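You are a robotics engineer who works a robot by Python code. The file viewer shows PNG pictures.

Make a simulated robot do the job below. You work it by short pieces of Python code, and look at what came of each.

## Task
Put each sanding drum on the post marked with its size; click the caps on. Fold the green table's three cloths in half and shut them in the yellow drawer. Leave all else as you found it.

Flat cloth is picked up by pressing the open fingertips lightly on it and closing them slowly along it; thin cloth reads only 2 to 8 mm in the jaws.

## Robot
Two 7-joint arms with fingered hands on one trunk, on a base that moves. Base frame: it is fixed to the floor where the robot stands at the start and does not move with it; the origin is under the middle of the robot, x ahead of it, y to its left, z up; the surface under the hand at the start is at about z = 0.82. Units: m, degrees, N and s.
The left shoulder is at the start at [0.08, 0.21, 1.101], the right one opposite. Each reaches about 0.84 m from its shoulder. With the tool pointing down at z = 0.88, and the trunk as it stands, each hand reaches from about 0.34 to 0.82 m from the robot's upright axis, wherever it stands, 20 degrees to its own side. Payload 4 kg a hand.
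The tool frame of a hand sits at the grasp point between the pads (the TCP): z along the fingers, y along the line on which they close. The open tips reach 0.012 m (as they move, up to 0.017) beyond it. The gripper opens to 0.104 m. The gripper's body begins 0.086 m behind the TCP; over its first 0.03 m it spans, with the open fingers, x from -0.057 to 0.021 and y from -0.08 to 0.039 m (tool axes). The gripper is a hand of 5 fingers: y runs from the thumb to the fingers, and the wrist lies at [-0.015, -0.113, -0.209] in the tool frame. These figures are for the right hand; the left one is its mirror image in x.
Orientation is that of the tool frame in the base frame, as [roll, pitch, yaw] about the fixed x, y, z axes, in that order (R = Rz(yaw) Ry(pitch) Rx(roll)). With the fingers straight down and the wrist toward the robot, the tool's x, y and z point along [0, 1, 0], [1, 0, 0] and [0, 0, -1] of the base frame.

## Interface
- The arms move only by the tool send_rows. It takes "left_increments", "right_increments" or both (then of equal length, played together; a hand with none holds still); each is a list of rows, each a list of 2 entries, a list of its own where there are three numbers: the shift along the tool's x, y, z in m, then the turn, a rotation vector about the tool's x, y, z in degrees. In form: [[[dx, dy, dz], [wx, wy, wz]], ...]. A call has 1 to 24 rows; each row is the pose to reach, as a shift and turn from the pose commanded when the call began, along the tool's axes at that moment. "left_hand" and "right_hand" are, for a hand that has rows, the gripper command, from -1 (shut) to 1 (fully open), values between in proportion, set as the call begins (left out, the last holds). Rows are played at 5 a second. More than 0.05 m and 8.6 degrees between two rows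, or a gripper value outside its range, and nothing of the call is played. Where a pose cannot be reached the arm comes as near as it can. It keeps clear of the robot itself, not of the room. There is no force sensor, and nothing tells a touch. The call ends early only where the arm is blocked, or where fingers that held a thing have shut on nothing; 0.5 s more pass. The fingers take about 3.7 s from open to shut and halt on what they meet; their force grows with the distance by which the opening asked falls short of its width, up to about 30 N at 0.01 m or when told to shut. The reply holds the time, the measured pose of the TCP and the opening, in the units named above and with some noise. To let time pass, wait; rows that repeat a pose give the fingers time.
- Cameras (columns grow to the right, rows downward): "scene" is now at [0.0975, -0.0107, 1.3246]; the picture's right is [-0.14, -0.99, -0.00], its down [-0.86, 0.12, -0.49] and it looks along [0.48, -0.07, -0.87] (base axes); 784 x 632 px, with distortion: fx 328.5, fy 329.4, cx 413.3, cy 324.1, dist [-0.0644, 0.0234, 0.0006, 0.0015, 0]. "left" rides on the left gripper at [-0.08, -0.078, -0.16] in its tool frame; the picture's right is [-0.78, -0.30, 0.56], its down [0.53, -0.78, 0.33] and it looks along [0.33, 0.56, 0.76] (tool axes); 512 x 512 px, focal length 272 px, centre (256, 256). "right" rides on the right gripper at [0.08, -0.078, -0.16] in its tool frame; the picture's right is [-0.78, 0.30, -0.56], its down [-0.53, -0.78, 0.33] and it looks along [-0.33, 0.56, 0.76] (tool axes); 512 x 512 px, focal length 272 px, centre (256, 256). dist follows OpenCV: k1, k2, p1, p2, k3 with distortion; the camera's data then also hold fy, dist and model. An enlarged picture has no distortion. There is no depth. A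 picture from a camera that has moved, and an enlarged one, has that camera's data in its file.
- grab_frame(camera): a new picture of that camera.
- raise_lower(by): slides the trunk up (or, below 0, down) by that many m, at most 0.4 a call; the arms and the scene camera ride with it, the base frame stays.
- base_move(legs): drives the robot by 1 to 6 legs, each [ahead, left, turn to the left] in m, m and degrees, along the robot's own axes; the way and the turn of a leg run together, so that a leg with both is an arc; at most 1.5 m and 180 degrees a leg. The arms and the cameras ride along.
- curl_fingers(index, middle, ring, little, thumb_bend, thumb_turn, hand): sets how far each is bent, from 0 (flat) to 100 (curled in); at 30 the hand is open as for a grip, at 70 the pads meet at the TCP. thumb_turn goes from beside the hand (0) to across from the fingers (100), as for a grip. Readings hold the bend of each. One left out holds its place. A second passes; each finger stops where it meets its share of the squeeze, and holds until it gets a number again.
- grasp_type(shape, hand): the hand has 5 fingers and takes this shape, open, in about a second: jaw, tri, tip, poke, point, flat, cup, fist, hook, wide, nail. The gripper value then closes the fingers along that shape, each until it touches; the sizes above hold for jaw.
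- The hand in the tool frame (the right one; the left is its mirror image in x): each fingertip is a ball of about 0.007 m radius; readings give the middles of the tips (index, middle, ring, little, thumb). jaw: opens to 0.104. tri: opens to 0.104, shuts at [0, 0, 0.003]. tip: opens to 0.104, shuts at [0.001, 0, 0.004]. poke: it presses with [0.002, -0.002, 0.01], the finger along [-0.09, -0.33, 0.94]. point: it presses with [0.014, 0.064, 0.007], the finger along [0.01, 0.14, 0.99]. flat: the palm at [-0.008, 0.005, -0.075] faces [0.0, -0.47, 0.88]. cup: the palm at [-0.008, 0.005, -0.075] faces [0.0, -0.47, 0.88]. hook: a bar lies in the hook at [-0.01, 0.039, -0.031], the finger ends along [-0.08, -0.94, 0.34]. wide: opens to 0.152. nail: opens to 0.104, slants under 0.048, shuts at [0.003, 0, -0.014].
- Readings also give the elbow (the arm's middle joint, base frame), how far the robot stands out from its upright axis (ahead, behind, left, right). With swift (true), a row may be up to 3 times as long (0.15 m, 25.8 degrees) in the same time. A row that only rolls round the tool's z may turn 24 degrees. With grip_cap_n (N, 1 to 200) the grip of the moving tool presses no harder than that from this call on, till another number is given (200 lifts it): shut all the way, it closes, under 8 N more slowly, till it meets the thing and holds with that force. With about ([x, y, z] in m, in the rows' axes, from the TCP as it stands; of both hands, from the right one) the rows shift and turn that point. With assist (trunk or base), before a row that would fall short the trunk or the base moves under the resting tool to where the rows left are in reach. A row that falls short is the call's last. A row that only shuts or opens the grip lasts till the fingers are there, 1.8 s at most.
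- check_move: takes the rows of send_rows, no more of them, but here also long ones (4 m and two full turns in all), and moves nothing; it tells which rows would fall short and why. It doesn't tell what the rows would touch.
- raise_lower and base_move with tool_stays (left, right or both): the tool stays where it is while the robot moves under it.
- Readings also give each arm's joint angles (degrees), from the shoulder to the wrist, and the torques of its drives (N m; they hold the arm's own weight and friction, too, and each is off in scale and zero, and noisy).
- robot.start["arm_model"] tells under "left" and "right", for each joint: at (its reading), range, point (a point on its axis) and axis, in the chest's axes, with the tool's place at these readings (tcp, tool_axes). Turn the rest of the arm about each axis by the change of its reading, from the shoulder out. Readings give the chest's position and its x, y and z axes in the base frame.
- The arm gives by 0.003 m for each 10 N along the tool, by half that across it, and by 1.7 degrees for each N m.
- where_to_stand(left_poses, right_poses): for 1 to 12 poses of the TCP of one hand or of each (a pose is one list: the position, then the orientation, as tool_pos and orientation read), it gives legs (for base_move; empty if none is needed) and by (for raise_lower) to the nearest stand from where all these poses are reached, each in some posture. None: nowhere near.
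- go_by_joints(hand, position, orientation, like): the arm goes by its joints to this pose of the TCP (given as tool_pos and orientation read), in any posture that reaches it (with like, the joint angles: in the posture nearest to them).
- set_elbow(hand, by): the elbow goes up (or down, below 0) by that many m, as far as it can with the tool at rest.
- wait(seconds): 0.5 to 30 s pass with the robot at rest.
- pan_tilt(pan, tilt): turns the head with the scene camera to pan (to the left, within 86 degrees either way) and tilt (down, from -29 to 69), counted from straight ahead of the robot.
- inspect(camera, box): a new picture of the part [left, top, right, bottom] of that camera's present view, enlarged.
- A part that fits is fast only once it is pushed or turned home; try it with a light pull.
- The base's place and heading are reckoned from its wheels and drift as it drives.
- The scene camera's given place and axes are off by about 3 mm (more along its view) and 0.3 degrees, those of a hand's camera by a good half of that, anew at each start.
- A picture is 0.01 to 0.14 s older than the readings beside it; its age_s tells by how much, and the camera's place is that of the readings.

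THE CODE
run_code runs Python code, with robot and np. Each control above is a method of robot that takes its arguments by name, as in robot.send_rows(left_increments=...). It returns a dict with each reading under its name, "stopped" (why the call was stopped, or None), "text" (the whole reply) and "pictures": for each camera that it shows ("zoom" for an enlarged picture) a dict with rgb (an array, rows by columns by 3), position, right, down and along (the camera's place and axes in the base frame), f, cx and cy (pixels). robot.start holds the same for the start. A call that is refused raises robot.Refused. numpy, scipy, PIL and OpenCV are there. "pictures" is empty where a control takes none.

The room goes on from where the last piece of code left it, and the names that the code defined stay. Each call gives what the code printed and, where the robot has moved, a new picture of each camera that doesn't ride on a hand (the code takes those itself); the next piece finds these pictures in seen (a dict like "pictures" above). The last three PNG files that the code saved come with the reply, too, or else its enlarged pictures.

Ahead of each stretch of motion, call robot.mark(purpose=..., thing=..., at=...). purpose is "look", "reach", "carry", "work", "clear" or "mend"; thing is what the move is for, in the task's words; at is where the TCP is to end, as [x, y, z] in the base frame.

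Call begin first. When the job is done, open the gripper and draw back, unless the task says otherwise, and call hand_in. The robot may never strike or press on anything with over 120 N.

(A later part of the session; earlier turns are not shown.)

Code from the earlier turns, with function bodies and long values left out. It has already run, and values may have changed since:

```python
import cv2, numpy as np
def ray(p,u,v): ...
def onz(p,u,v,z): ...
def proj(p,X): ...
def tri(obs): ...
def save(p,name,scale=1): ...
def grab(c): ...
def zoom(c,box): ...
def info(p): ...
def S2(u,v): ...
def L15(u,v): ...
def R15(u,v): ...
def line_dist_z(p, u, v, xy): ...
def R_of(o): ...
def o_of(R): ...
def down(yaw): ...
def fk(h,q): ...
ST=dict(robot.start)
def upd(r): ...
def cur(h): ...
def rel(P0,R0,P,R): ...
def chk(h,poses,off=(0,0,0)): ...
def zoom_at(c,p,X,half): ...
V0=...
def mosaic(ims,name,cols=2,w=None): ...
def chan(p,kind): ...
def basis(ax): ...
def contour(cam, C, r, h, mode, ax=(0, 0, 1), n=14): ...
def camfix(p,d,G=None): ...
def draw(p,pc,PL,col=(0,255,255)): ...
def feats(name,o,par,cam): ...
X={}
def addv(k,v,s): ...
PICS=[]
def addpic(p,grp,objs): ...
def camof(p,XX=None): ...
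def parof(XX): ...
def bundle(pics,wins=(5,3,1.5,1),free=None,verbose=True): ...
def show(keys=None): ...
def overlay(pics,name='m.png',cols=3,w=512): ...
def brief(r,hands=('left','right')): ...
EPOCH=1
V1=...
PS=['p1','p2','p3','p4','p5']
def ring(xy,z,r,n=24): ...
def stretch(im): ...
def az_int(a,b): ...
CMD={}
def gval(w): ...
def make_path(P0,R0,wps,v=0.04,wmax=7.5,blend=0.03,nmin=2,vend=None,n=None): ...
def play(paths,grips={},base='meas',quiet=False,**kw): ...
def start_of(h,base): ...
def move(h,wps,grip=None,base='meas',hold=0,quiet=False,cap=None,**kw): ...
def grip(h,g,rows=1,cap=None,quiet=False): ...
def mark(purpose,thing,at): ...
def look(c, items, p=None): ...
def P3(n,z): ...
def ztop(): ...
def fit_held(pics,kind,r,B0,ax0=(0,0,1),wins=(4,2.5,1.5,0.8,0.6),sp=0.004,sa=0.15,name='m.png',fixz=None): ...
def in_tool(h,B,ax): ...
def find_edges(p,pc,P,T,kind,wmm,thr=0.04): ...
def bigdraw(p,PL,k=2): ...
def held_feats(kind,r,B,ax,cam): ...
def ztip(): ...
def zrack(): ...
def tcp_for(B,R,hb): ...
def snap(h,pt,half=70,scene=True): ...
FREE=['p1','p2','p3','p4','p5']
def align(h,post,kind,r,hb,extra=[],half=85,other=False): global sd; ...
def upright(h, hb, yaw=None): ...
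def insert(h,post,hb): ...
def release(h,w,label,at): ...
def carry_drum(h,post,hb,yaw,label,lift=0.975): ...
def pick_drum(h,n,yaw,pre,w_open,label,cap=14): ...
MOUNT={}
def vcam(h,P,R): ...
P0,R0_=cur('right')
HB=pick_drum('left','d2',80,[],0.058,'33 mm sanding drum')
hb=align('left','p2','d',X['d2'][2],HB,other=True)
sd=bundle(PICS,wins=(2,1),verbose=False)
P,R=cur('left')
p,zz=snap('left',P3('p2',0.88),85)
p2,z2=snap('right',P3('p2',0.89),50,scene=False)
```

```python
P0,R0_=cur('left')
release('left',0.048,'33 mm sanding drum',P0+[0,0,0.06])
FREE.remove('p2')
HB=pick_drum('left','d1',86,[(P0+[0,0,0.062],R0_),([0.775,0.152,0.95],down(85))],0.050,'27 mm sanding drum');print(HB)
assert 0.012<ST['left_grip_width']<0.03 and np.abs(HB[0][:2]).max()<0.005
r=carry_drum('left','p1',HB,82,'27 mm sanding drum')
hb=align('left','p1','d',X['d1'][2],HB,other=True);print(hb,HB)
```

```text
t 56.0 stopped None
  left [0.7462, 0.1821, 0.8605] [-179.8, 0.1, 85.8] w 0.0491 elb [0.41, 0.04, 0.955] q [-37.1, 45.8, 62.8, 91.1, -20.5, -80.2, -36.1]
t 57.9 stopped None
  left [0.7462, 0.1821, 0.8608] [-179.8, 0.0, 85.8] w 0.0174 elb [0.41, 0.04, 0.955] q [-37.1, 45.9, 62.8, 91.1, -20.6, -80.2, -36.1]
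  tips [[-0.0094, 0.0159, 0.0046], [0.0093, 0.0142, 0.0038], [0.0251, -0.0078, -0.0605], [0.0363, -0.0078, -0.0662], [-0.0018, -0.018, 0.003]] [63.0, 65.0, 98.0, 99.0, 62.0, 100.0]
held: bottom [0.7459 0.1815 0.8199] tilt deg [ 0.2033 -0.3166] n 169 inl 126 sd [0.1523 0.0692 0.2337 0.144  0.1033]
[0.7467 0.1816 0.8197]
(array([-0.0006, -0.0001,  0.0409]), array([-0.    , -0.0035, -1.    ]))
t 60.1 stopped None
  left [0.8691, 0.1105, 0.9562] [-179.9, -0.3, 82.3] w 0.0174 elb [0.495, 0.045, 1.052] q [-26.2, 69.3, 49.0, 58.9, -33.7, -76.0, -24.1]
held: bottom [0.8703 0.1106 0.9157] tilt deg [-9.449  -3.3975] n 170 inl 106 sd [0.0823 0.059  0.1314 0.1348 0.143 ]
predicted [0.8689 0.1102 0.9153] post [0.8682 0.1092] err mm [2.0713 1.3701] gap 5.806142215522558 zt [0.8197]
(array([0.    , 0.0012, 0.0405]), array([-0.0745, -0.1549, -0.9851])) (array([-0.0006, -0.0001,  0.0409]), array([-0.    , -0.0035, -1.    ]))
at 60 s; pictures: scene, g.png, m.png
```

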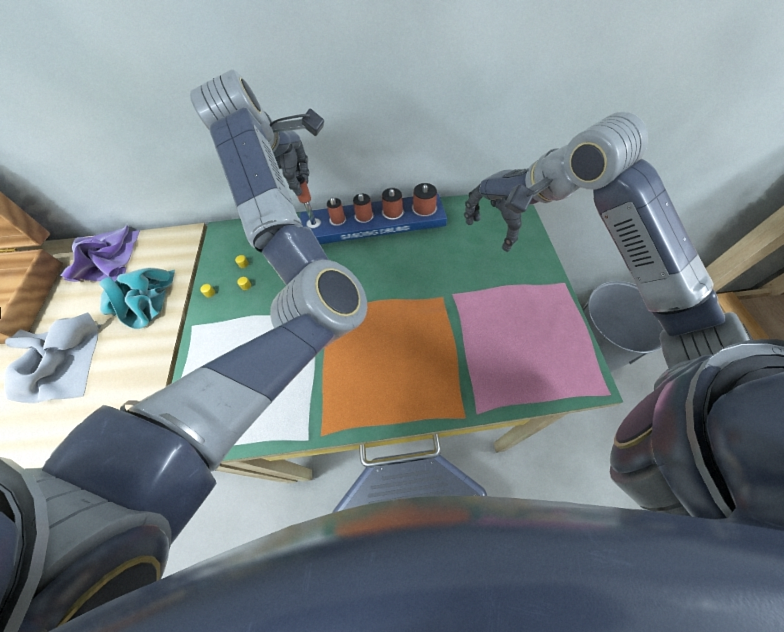

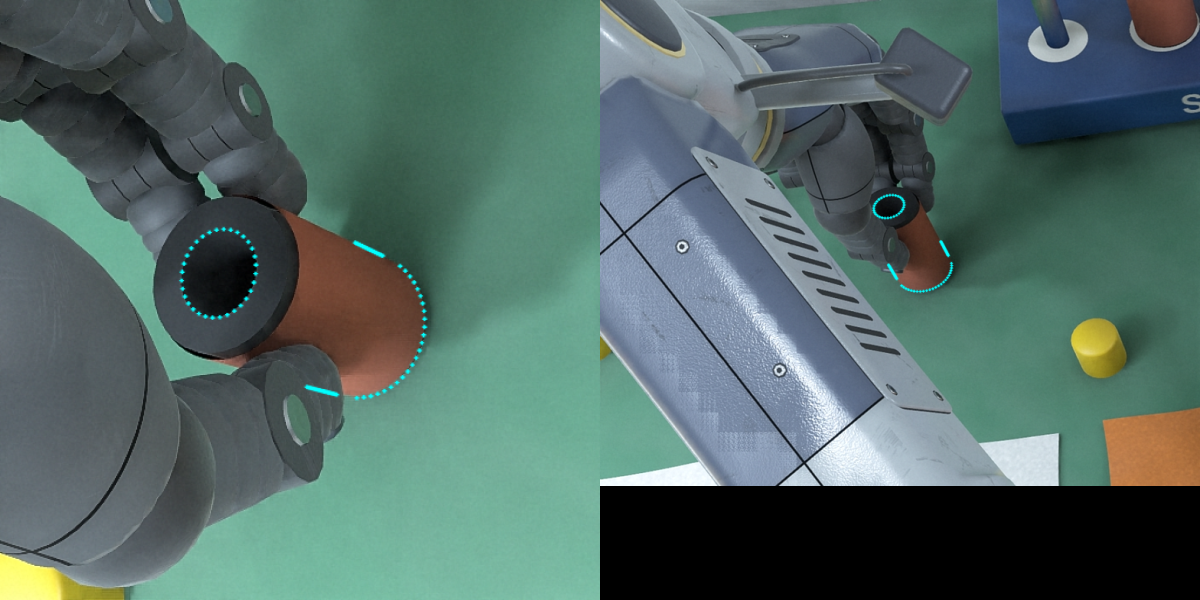

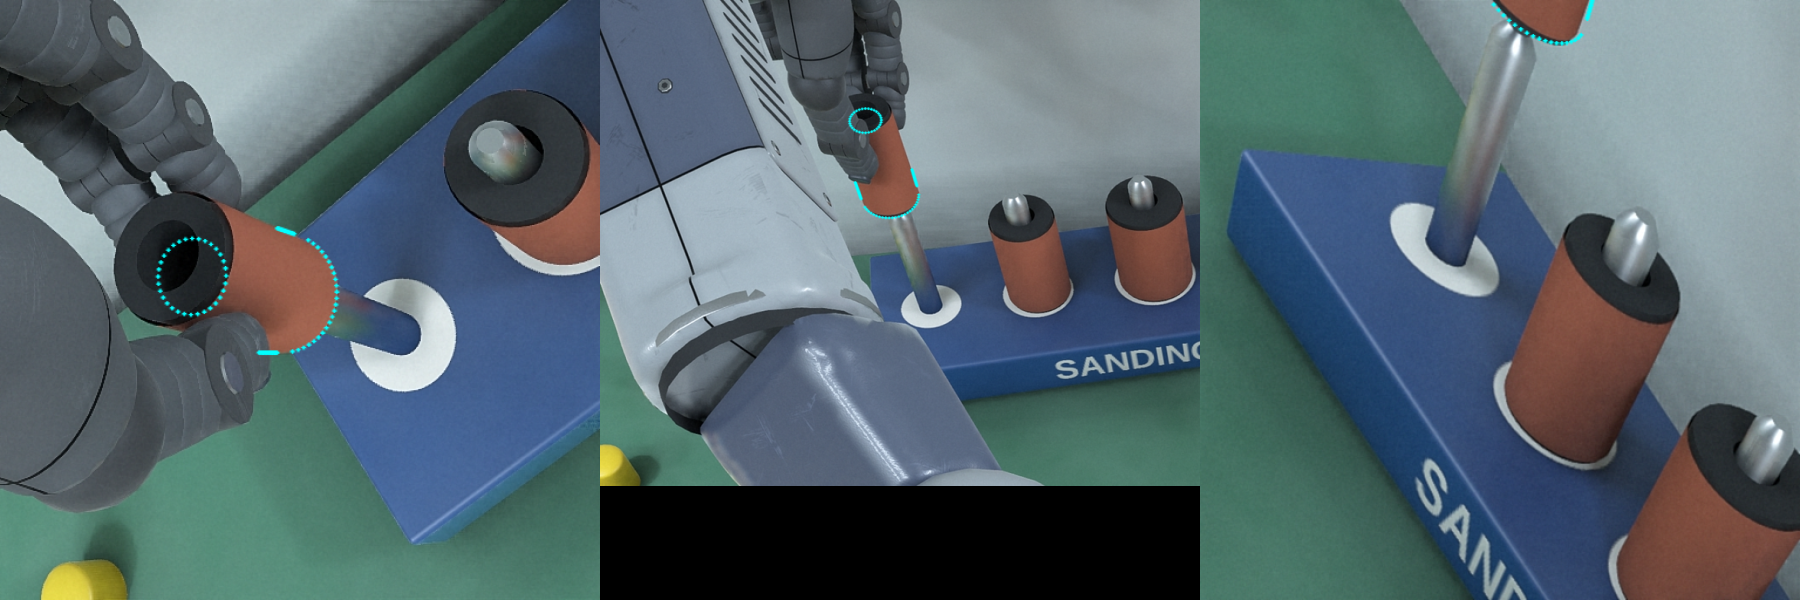

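```python
pics=PICS[-3:];P,R=cur('left')
B,ax=fit_held(pics,'d',X['d1'][2],P+R@HB[0],R@HB[1],wins=(2.5,2,1.5,0.8,0.6),sp=0.002,sa=0.01)
B,ax=fit_held(pics,'d',X['d1'][2],B,ax,wins=(1.2,0.8,0.6),sp=0.002,sa=0.05)
hb=in_tool('left',B,ax);print(hb,(B[:2]-X['p1'][:2])*1e3,B[2]-ztip())
```

```text
held: bottom [0.8681 0.11   0.9159] tilt deg [ 0.0681 -0.1177] n 173 inl 107 sd [0.1314 0.0554 0.0921 0.1705 0.0991]
held: bottom [0.8681 0.11   0.9159] tilt deg [ 0.1344 -0.0945] n 173 inl 107 sd [0.138  0.0581 0.0907 0.1811 0.1016]
(array([-0.0009, -0.0009,  0.0403]), array([ 0.0039,  0.0008, -1.    ])) [-0.1648  0.7461] 0.005988818531105
at 60 s; pictures: m.png
```

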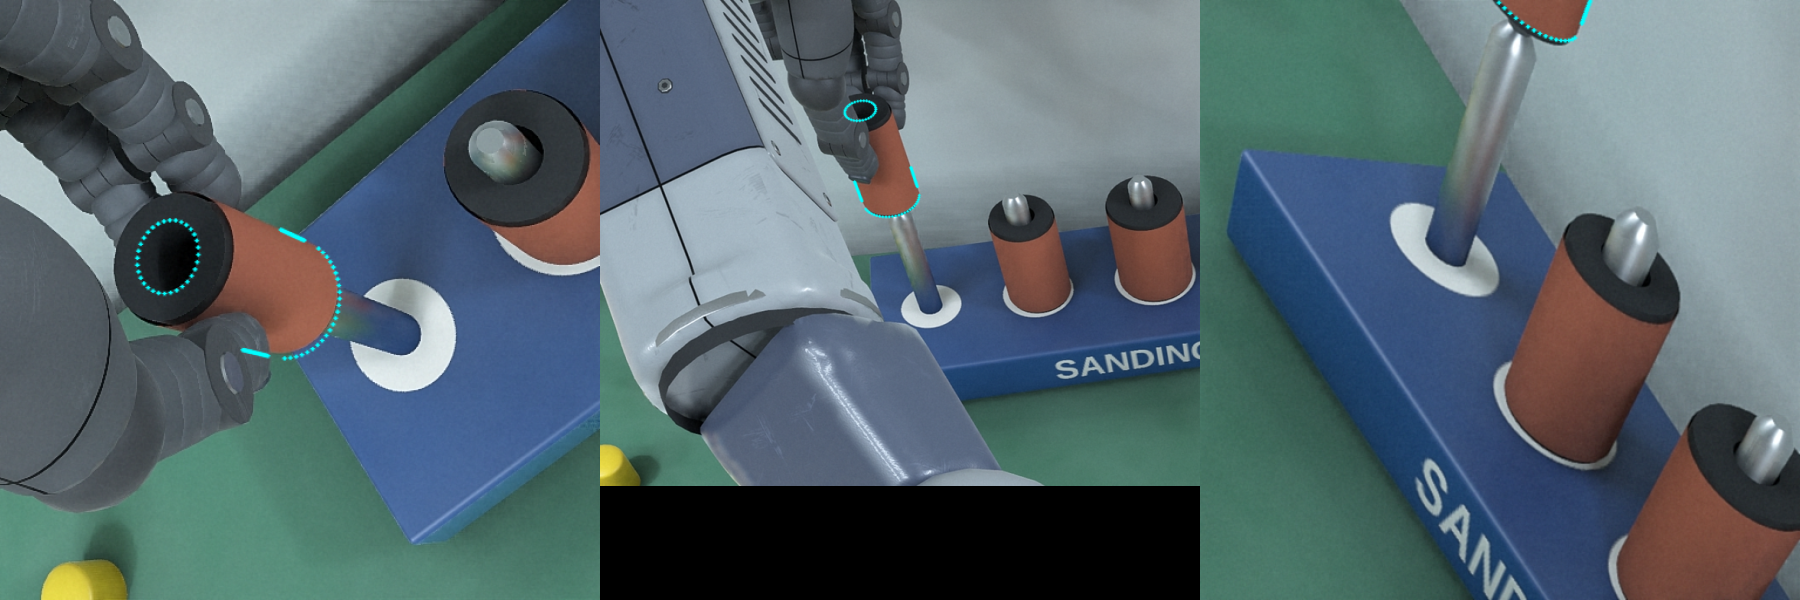

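```python
r=insert('left','p1',hb)
P,R=cur('left');print(P+R@hb[0],zrack())
p,zz=snap('left',P3('p1',0.88),85);p2,z2=snap('right',P3('p2',0.89),50,scene=False);mosaic(zz+z2,'m.png',3,600)
```

```text
t 62.0 stopped None
  left [0.8693, 0.1094, 0.8881] [-179.9, -0.2, 82.3] w 0.0174 elb [0.48, 0.048, 1.023] q [-26.9, 62.7, 51.9, 56.9, -30.9, -67.9, -24.6]
[0.8683 0.1088 0.8478] 0.8478930293638722
at 62 s; pictures: scene, m.png
```

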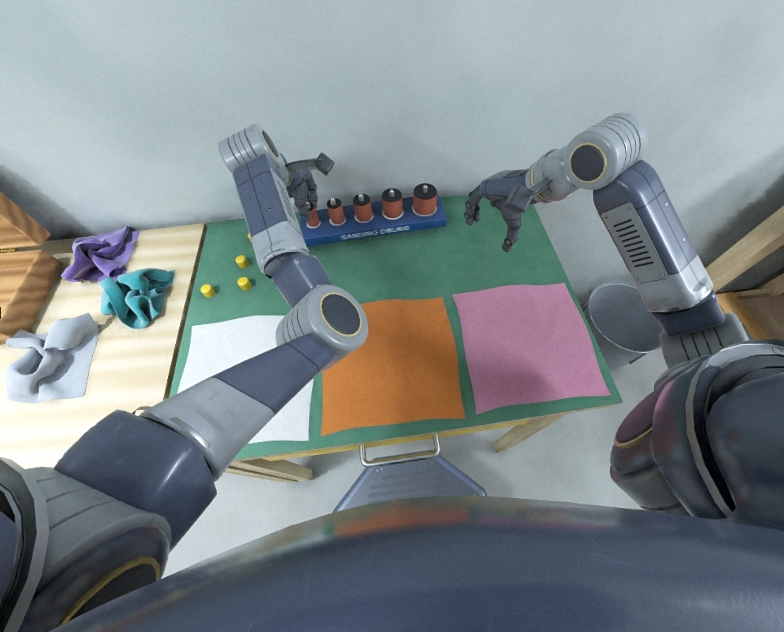

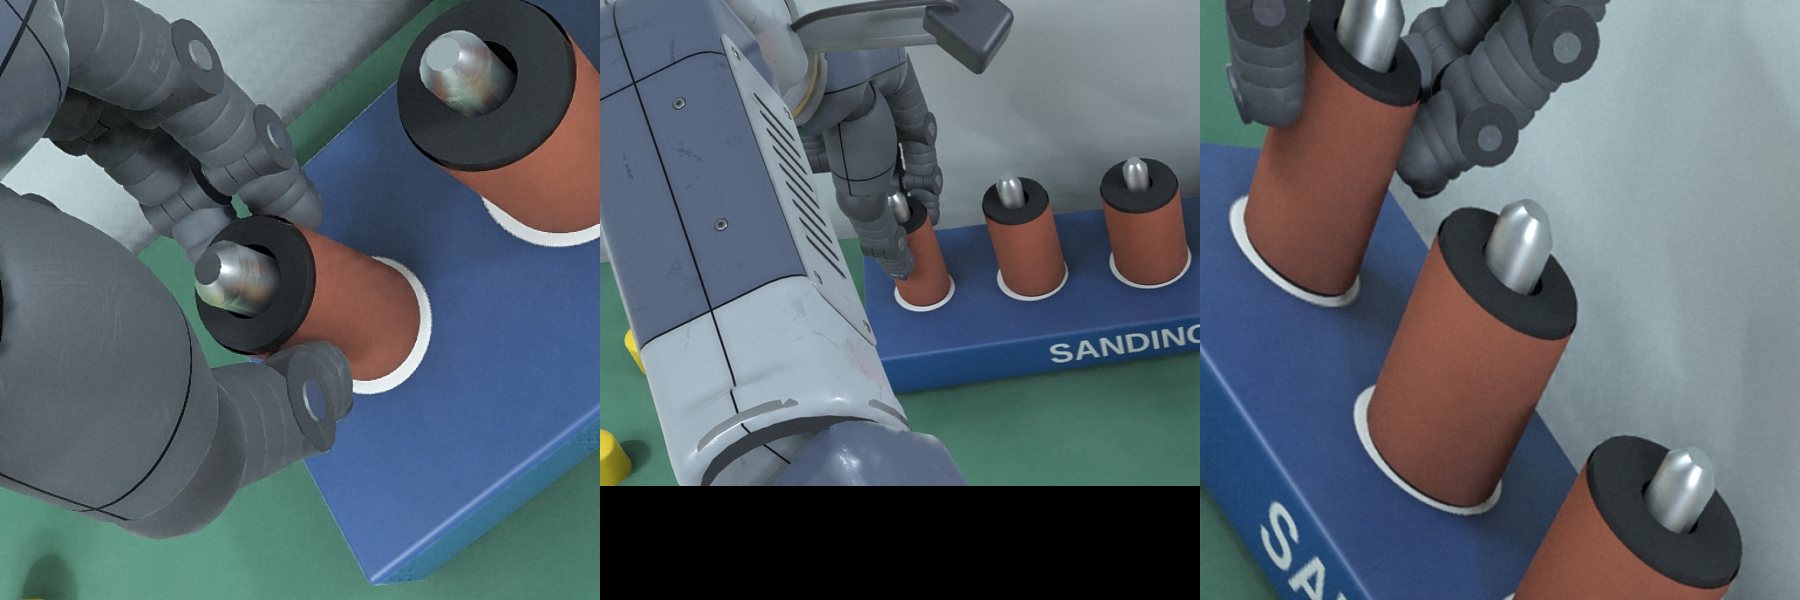

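```python
def pick_cap(h,n,yaw,pre,cap=30,hz=0.0148,w=0.040):
    T=P3(n,X['zt'][0]+hz);R=down(yaw)
    mark('reach','yellow cap',T)
    move(h,pre+[(T+[0,0,0.05],R),(T,R)],grip=gval(w),blend=0.025)
    r=grip(h,-1,cap=cap)
    p,zz=snap(h,P3(n,0.83),45)
    B,ax=fit_held(zz,'c',0,P3(n,X['zt'][0]),fixz=0.0003,name='g.png',wins=(2.5,1.5,0.8,0.6),sa=0.03);print(P3(n,X['zt'][0]))
    return in_tool(h,B,np.array([0,0,1.]))
P0,R0_=cur('left')
release('left',0.042,'27 mm sanding drum',P0+[0,0,0.05])
FREE.remove('p1')
HB=pick_cap('left','c5',92,[(P0+[0,0,0.055],R0_),([0.866,0.21,0.94],down(90))]);print(HB)
```

```text
t 66.0 stopped None
  left [0.8641, 0.2551, 0.8336] [-180.0, 0.2, 91.8] w 0.0406 elb [0.495, 0.108, 1.007] q [-12.9, 58.8, 56.3, 54.0, -26.8, -62.0, -31.7]
t 67.9 stopped None
  left [0.8642, 0.255, 0.8339] [-180.0, 0.1, 91.8] w 0.013 elb [0.495, 0.108, 1.007] q [-12.9, 58.8, 56.3, 54.0, -26.8, -62.0, -31.6]
  tips [[-0.0084, 0.0137, 0.0036], [0.0085, 0.0128, 0.0029], [0.0248, -0.0075, -0.0609], [0.0357, -0.0072, -0.066], [-0.0005, -0.0138, 0.0019]] [64.0, 66.0, 98.0, 99.0, 64.0, 100.0]
held: bottom [0.8658 0.2549 0.8193] tilt deg [ 2.7513 -0.9667] n 107 inl 87 sd [0.1406 0.1085 0.1669 0.7471 0.5607]
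[0.8646 0.2552 0.8197]
(array([-0.0001,  0.0016,  0.0146]), array([-0.0017, -0.    , -1.    ]))
at 68 s; pictures: scene, g.png
```

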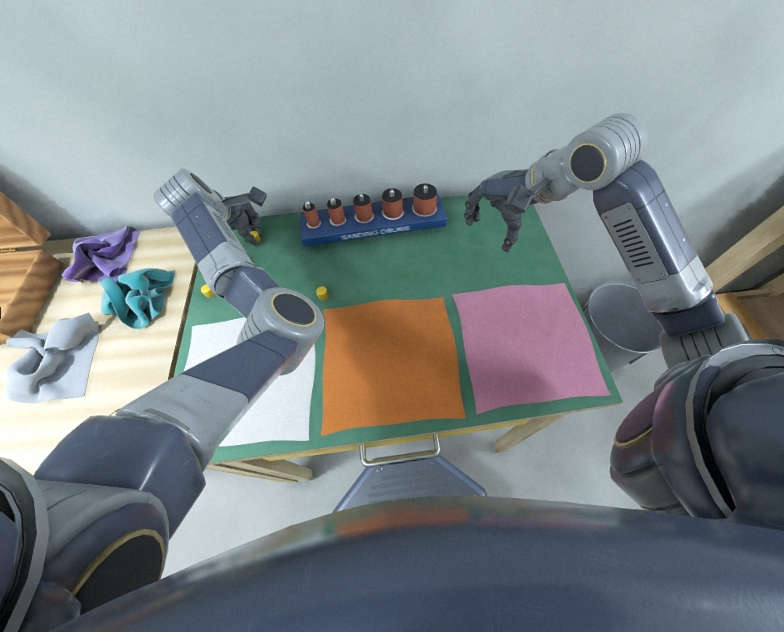

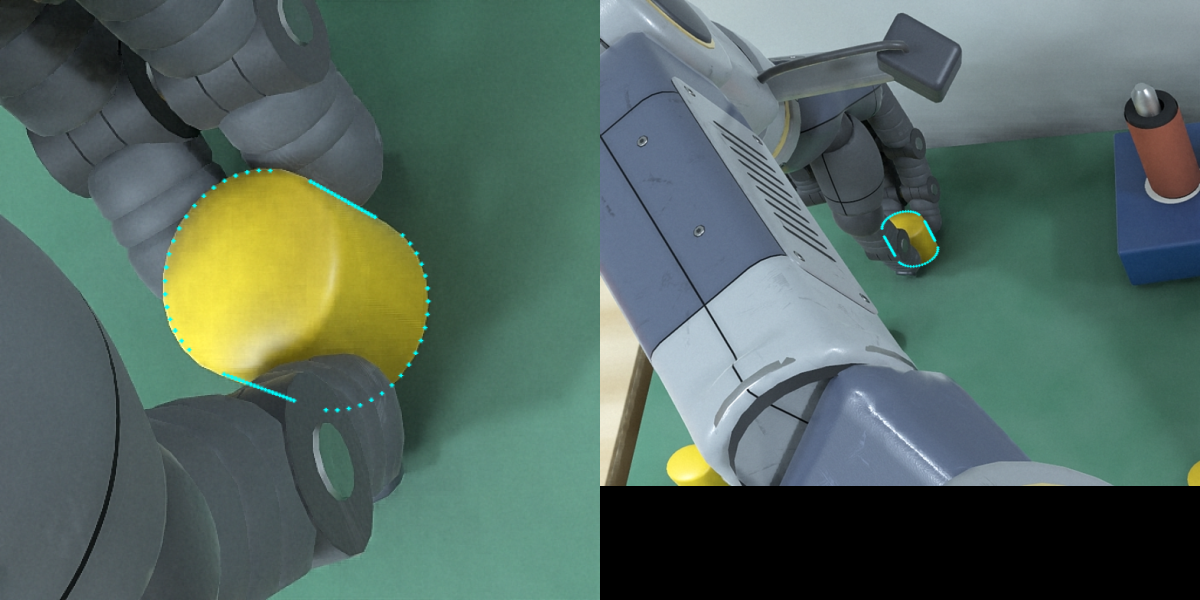

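```python
FREE=list(PS)
def carry_cap(h,post,hb,yaw,lift=0.955):
    P0,R0=cur(h);R=upright(h,hb,yaw);T=tcp_for(P3(post,ztip()+0.005),R,hb[0])
    mark('carry','yellow cap',T)
    up=np.array([P0[0],P0[1],lift]);up[:2]+=0.15*(T-P0)[:2]
    return move(h,[(up,R0),(np.r_[T[:2],lift],R),(T,R)],blend=0.04)
def align_cap(h,post,hb,other=True,upd_bundle=True):
    global sd,LASTP
    P,R=cur(h);B0=P+R@hb[0];ax0=R@hb[1]
    a=look(h,[(B0+[0,0,0.008],43,[]),(P3(post,0.87),110,FREE)])
    s=look('scene',[(B0+[0,0,-0.025],53,FREE)])
    pics=[a[0],s[0]]
    if other:
        o='left' if h=='right' else 'right'
        pics+=look(o,[(B0+[0,0,0.0],43,[]),(P3(post,0.85),60,FREE)])[:1]
    if upd_bundle: sd=bundle(PICS,wins=(1.5,1),verbose=False)
    B,ax=fit_held(pics,'c',0,B0,ax0,sp=0.003,sa=0.03,wins=(2.5,1.5,1),name=None)
    B,ax=fit_held(pics,'c',0,B,ax,sp=0.003,sa=0.1,wins=(1,0.6,0.6))
    LASTP=pics
    print('predicted',B0,'post',X[post][:2],'err mm',(B[:2]-X[post][:2])*1e3,'gap',(B[2]-ztip())*1e3,'zt',X['zt'])
    return in_tool(h,B,ax)
r=carry_cap('left','p1',HB,82)
hb=align_cap('left','p1',HB);print(hb,HB);print(ST['left_joint torques'],ST['left_fingertips'])
```

```text
t 70.2 stopped None
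  left [0.8675, 0.1097, 0.9299] [179.9, 0.2, 82.1] w 0.0127 elb [0.488, 0.044, 1.04] q [-27.0, 66.5, 50.9, 59.3, -32.4, -73.2, -25.0]
held: bottom [0.8683 0.1091 0.9161] tilt deg [ 2.7698 -2.0478] n 127 inl 117 sd [0.1498 0.1035 0.0973 0.7953 0.5388]
held: bottom [0.8683 0.1091 0.9161] tilt deg [ 2.9058 -2.0545] n 127 inl 118 sd [0.1034 0.078  0.0685 0.5824 0.3811]
predicted [0.8691 0.1093 0.9153] post [0.8682 0.1092] err mm [ 0.1461 -0.156 ] gap 6.211450217977532 zt [0.8197]
(array([-0.0004,  0.0009,  0.0138]), array([-0.032 ,  0.0568, -0.9979])) (array([-0.0001,  0.0016,  0.0146]), array([-0.0017, -0.    , -1.    ]))
[-0.9, 14.92, -1.94, 4.43, 0.34, 0.67, 0.03] [[-0.0084, 0.0137, 0.0036], [0.0085, 0.0128, 0.0029], [0.025, -0.0048, -0.065], [0.0371, -0.0061, -0.0695], [-0.0005, -0.0138, 0.0019]]
at 70 s; pictures: scene, m.png
```

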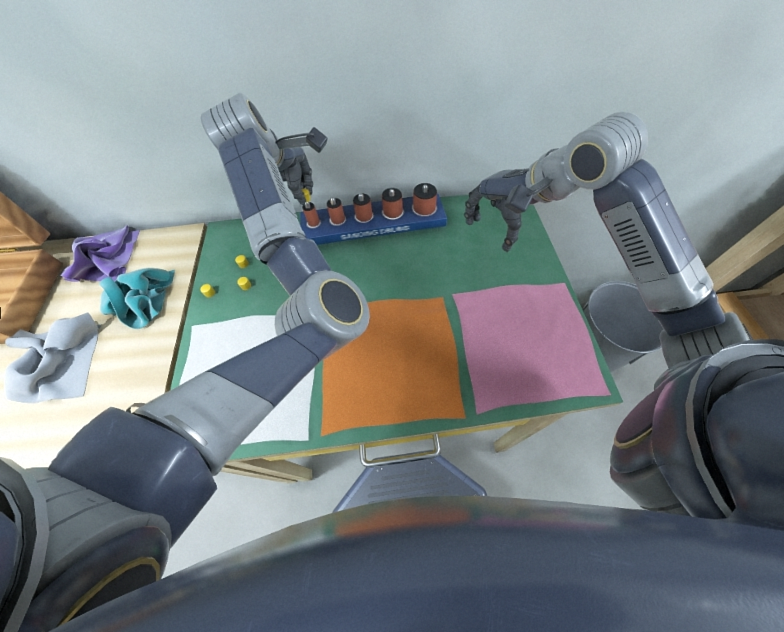

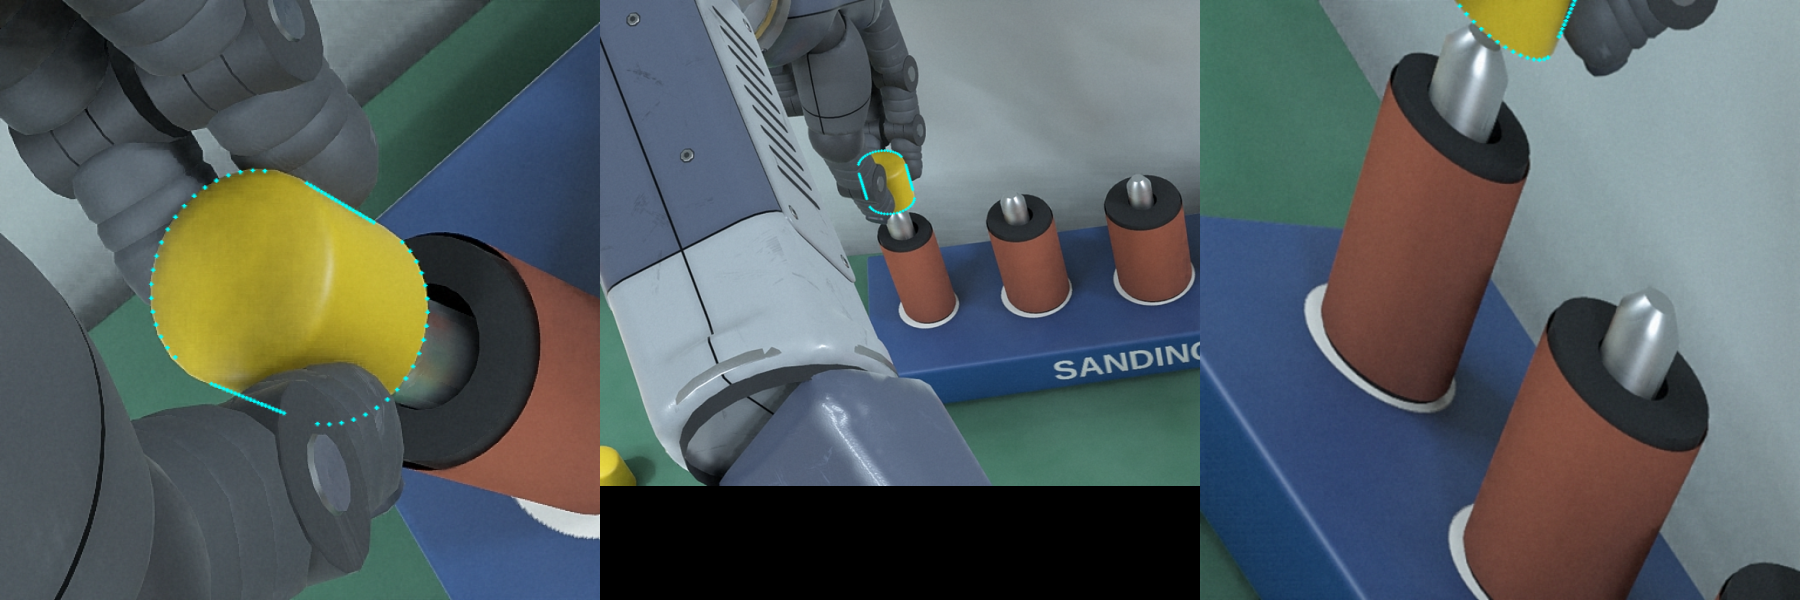

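```python
B,ax=fit_held([V1['l_c'],V0['s_left'],V0['l_a']],'c',0,P3('c1',X['zt'][0]),sp=0.003,sa=0.1,wins=(1,0.6,0.6),name=None);print(P3('c1',X['zt'][0]))
zc=look('right',[(P3('c1',0.83),43,[])])+look('scene',[(P3('c1',0.83),53,[])])
B,ax=fit_held(zc,'c',0,P3('c1',X['zt'][0]),sp=0.003,sa=0.1,wins=(1,0.6,0.6),name=None)
P,R=cur('left')
for sub in ([0,1],[0,2],[1,2]):
    fit_held([LASTP[i] for i in sub],'c',0,P+R@hb[0],(0,0,1),sp=0.003,sa=0.1,wins=(1,0.6,0.6),name=None)
mosaic([bigdraw(p,[held_feats('c',0,P+R@hb[0],R@hb[1],p['position'])[0][0]]) for p in LASTP[:1]]+[bigdraw(V1['l_c'],[held_feats('c',0,P3('c1',X['zt'][0]),(0,0,1),V1['l_c']['position'])[0][0]],4)[1000:1800,550:1350]],'m.png',2)
```

```text
held: bottom [0.6806 0.0935 0.8198] tilt deg [-0.4263 -0.0527] n 240 inl 239 sd [0.0877 0.042  0.0576 0.3846 0.218 ]
[0.6805 0.0935 0.8197]
held: bottom [0.6805 0.0931 0.8197] tilt deg [0.0573 0.8588] n 84 inl 80 sd [0.158  0.4138 0.3711 0.4555 0.9891]
held: bottom [0.8684 0.109  0.9161] tilt deg [ 2.8673 -1.7355] n 105 inl 97 sd [0.1554 0.0817 0.1187 0.7029 0.412 ]
held: bottom [0.8685 0.109  0.9162] tilt deg [ 1.6255 -1.9512] n 83 inl 74 sd [0.111  0.0651 0.1063 0.7174 0.5124]
held: bottom [0.8682 0.1093 0.9162] tilt deg [ 3.2473 -2.9743] n 67 inl 61 sd [0.162  0.0811 0.0875 0.6796 0.4231]
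at 70 s; pictures: none, as the robot has not moved
```

```python
def jac(h,q):
    P,_,_=fk(h,q);return np.array([(fk(h,np.array(q)+np.eye(7)[i]*0.01)[0]-P)/np.radians(0.01) for i in range(7)]).T
def force(h,tau0):
    J=jac(h,ST[h+'_joint angles']);d=np.array(ST[h+'_joint torques'])-tau0
    return np.linalg.lstsq(J.T,d,rcond=None)[0]
def capstate(h,post,hb,tau0):
    P,R=cur(h);print('  cmd-meas mm',(CMD[h][0]-P)*1e3,'F',force(h,tau0).round(1),'pred depth',(ztip()-(P+R@hb[0])[2])*1e3,'tips',[ST[h+'_fingertips'][i] for i in (0,1,4)])
    o='left' if h=='right' else 'right'
    pics=[]
    for c,half in ((h,43),('scene',53),(o,43)):
        z=zoom_at(c,grab(c),P3(post,0.908),half);z['grp']='x';z['ep']=EPOCH;pics.append(z)
    B,ax=fit_held(pics,'c',0,P+R@hb[0],R@hb[1],sp=0.003,sa=0.05,wins=(3,2,1,0.6))
    print('  seen depth',(ztip()-B[2])*1e3,'off',(B[:2]-X[post][:2])*1e3,'in tool',in_tool(h,B,ax)[0]);return B,ax
hb=(hb[0],hb[1]*0.9+0.1*np.array([0,0,-1.]))
tau0=np.array(ST['left_joint torques'])
Rc=upright('left',hb)
def capT(post,depth,R,hb): return tcp_for(P3(post,ztip()-depth),R,hb[0])
mark('work','yellow cap',capT('p1',0.012,Rc,hb))
r=move('left',[(capT('p1',-0.001,Rc,hb),Rc),(capT('p1',0.013,Rc,hb),Rc)],v=0.005,wmax=1.5,blend=0.001)
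B,ax=capstate('left','p1',hb,tau0)
```

```text
t 72.1 stopped None
  left [0.8665, 0.1102, 0.9125] [176.7, 1.4, 82.1] w 0.0133 elb [0.477, 0.043, 1.023] q [-28.2, 62.8, 52.6, 62.4, -27.9, -69.7, -27.0]
  cmd-meas mm [ 0.2306  0.0929 -1.8897] F [ 1.2  0.2 -4.6] pred depth 11.103219901863802 tips [[-0.0081, 0.0134, 0.0034], [0.0075, 0.012, 0.0028], [-0.0007, -0.0139, 0.002]]
held: bottom [0.868  0.1093 0.8991] tilt deg [ 0.3546 -0.7374] n 146 inl 95 sd [0.1356 0.0938 0.0809 0.7125 0.4687]
  seen depth 10.880786684196453 off [-0.1788  0.0657] in tool [-0.0003  0.0008  0.0135]
at 72 s; pictures: scene, m.png
```

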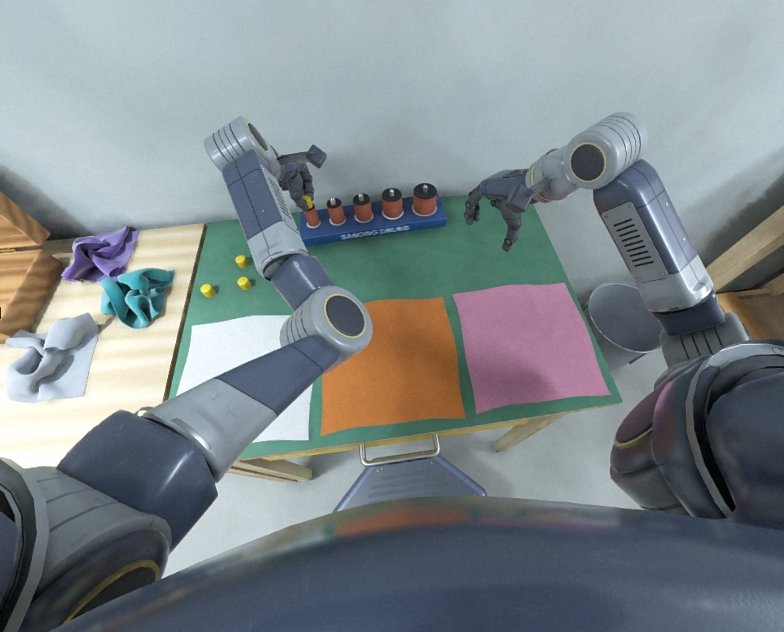

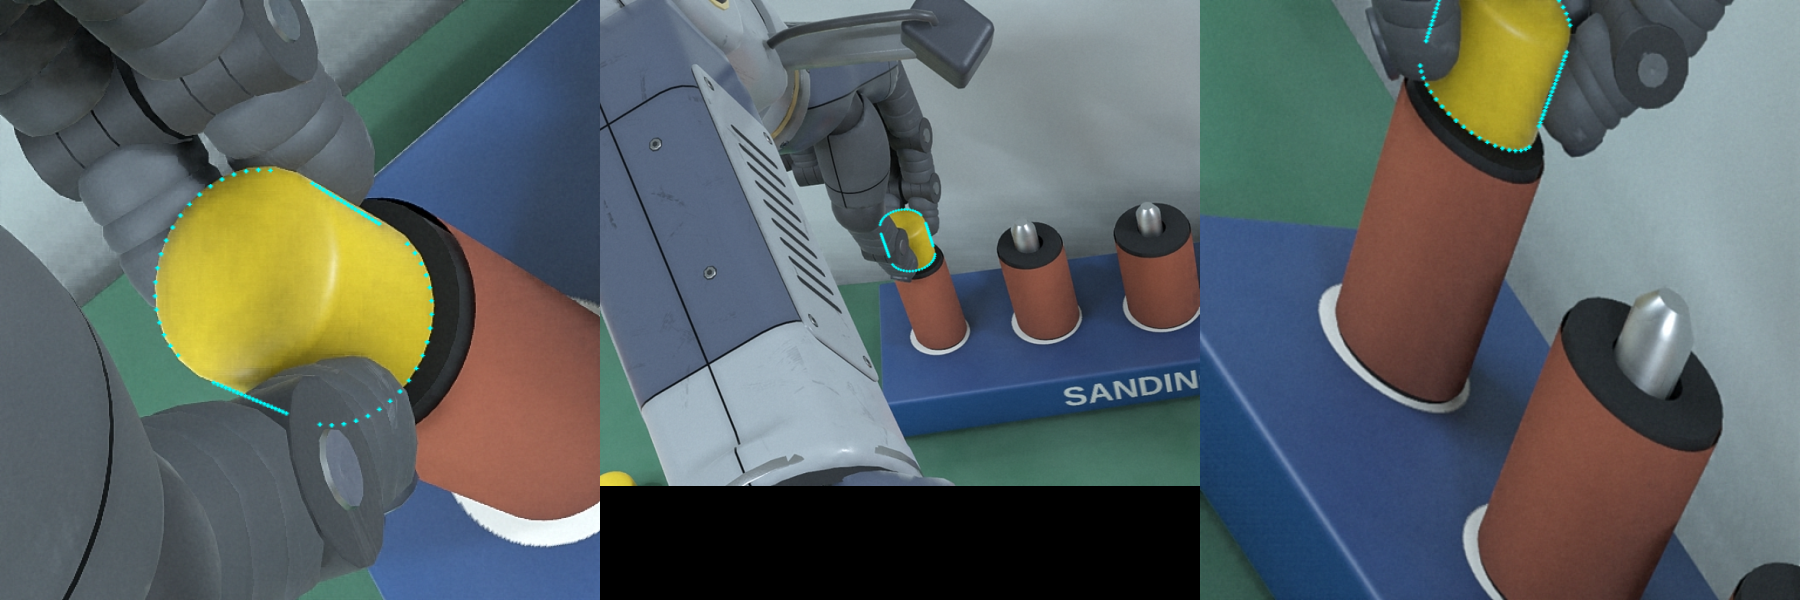

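```python
r=move('left',[(capT('p1',0.0175,Rc,hb),Rc)],base='cmd',n=3)
B,ax=capstate('left','p1',hb,tau0)
```

```text
t 72.8 stopped None
  left [0.8668, 0.1107, 0.9116] [176.6, 1.4, 82.1] w 0.0117 elb [0.477, 0.043, 1.022] q [-28.1, 62.6, 52.6, 62.2, -27.9, -69.3, -26.9]
  cmd-meas mm [-0.0694 -0.4071 -5.4897] F [  4.4  -1.  -10. ] pred depth 12.000278108939666 tips [[-0.0131, 0.012, 0.0028], [0.0085, 0.0127, 0.0033], [-0.0004, -0.0131, 0.0012]]
held: bottom [0.8687 0.109  0.8986] tilt deg [1.2754 0.8917] n 132 inl 105 sd [0.1452 0.0818 0.0844 0.7455 0.4475]
  seen depth 11.285944055094754 off [ 0.5101 -0.1994] in tool [-0.0011  0.0013  0.0131]
at 73 s; pictures: scene, m.png
```

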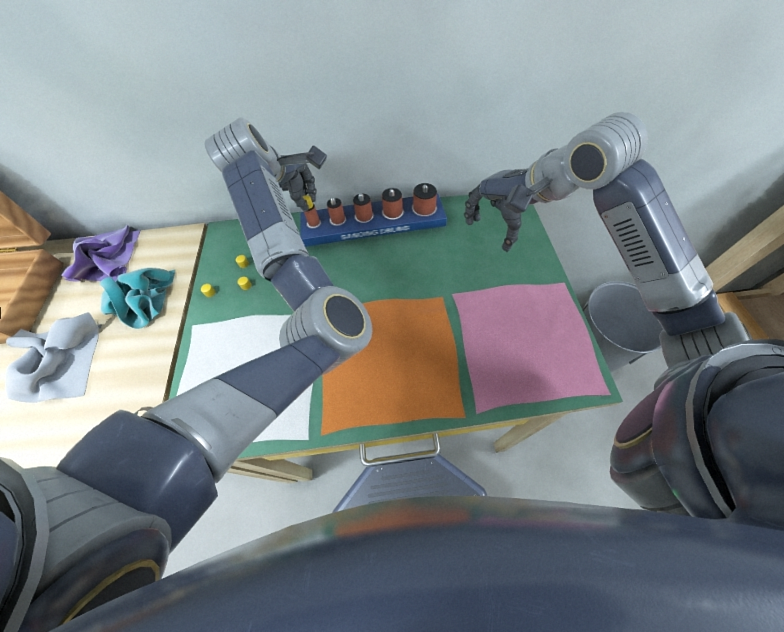

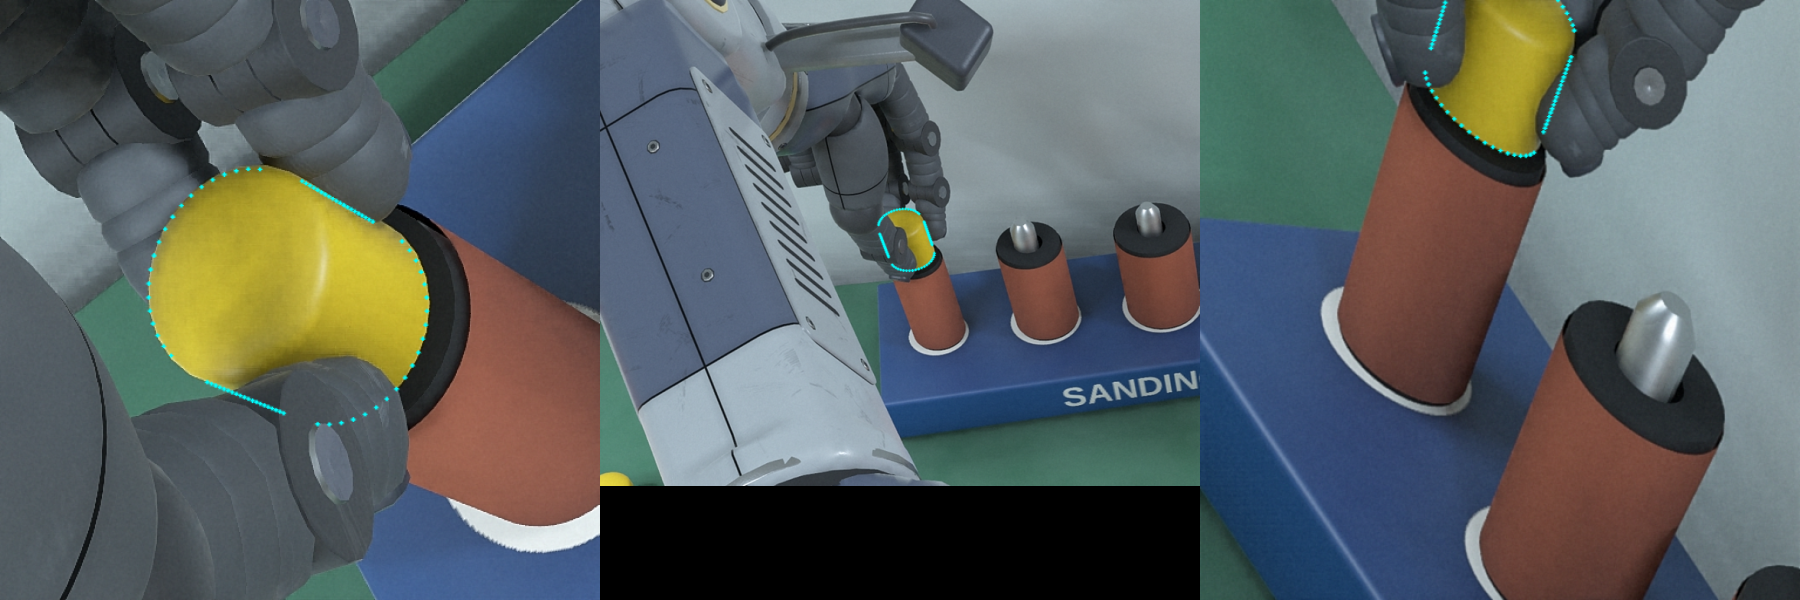

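```python
r=move('left',[(capT('p1',0.0088,Rc,hb),Rc)],base='cmd',n=3)
B,ax=capstate('left','p1',hb,tau0)
```

```text
t 73.8 stopped None
  left [0.8664, 0.1106, 0.9145] [177.0, 1.4, 82.1] w 0.0112 elb [0.478, 0.043, 1.024] q [-28.1, 63.0, 52.3, 62.4, -28.2, -70.2, -26.8]
  cmd-meas mm [ 0.3306 -0.3071  0.3103] F [ 1.9 -1.3 -0.1] pred depth 9.111795179652438 tips [[-0.0131, 0.012, 0.0028], [0.0068, 0.0132, 0.0029], [-0.0004, -0.0131, 0.0012]]
held: bottom [0.8685 0.1086 0.901 ] tilt deg [0.6426 2.0953] n 129 inl 110 sd [0.1174 0.0824 0.0749 0.5865 0.4425]
  seen depth 8.894001773497418 off [ 0.3233 -0.6424] in tool [-0.0014  0.0017  0.0136]
at 74 s; pictures: scene, m.png
```

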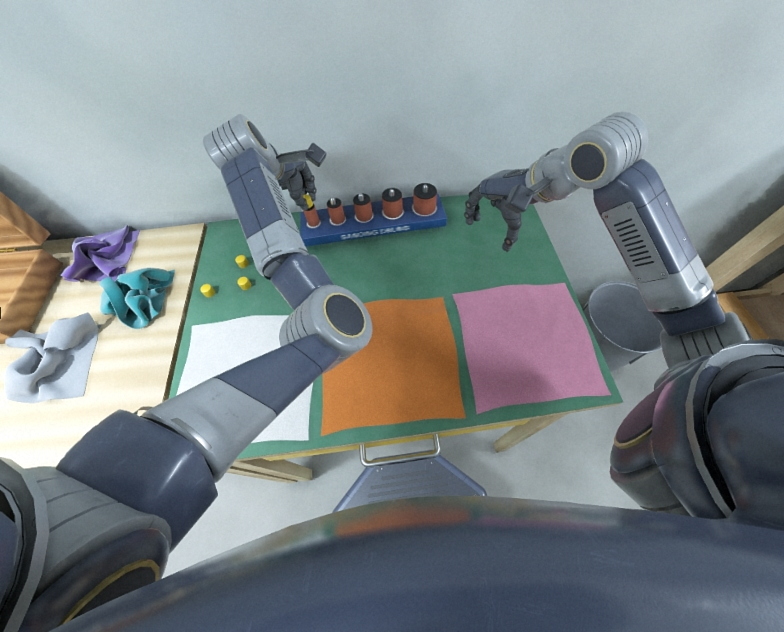

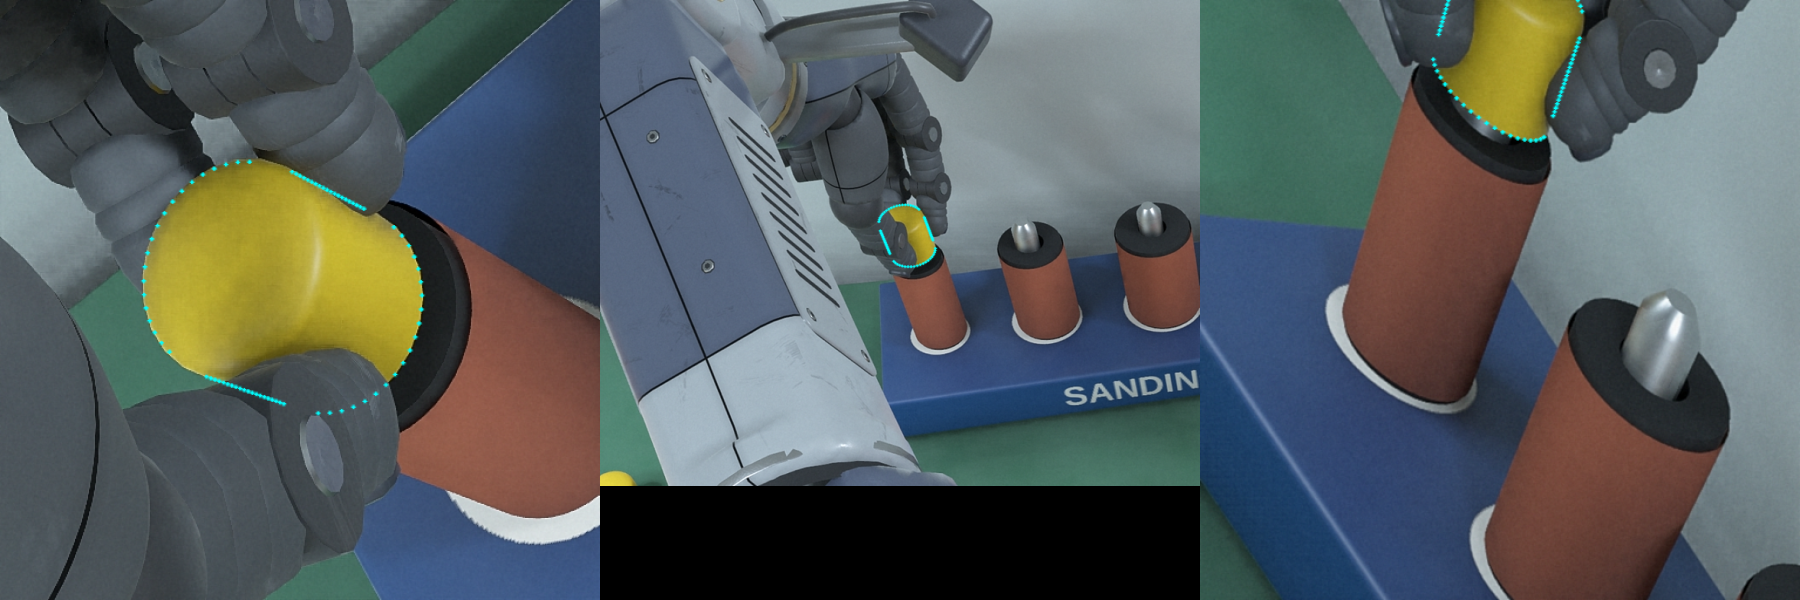

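```python
P,R=cur('left')
zr_=zoom_at('right',grab('right'),P3('p1',0.908),43);zr_['grp']='x';zr_['ep']=1
pc=camof(zr_)
tips=[P+R@np.array(ST['left_fingertips'][i]) for i in (0,1,4)]
def sphere_outline(c,r,cam,n=30):
    a,b,w=basis(c-cam);t=np.linspace(0,2*np.pi,n,endpoint=False);return c+r*(np.cos(t)[:,None]*a+np.sin(t)[:,None]*b)
print(tips,'drum top',zrack()+0.05)
save(bigdraw(zr_,[sphere_outline(t,0.007,pc['position']) for t in tips]+[ring(X['p1'],zrack()+0.05,0.0127)]+[ring(X[n],zrack(),X[n][2],40) for n in ('p1','p2')]+[ring(X['p2'],ztip(),0.003)]),'m.png')
zs=zoom_at('scene',grab('scene'),[0.875,-0.02,0.87],56);zs['grp']='x';zs['ep']=1
save(bigdraw(zs,[ring(X[n],zrack(),X[n][2],40) for n in PS]+[ring(X[n],ztip(),0.003,10) for n in PS]),'s.png')
print(ST['chest position'],ST['chest axes'])
```

```text
[array([0.8766, 0.0959, 0.9127]), array([0.8805, 0.1154, 0.9121]), array([0.8534, 0.1119, 0.9126])] drum top 0.8979320126166103
[0.1774, -0.0304, 1.1706] [[1.0, -0.0006, -0.0029], [0.0006, 1.0, 0.0007], [0.0029, -0.0007, 1.0]]
at 74 s; pictures: m.png, s.png
```

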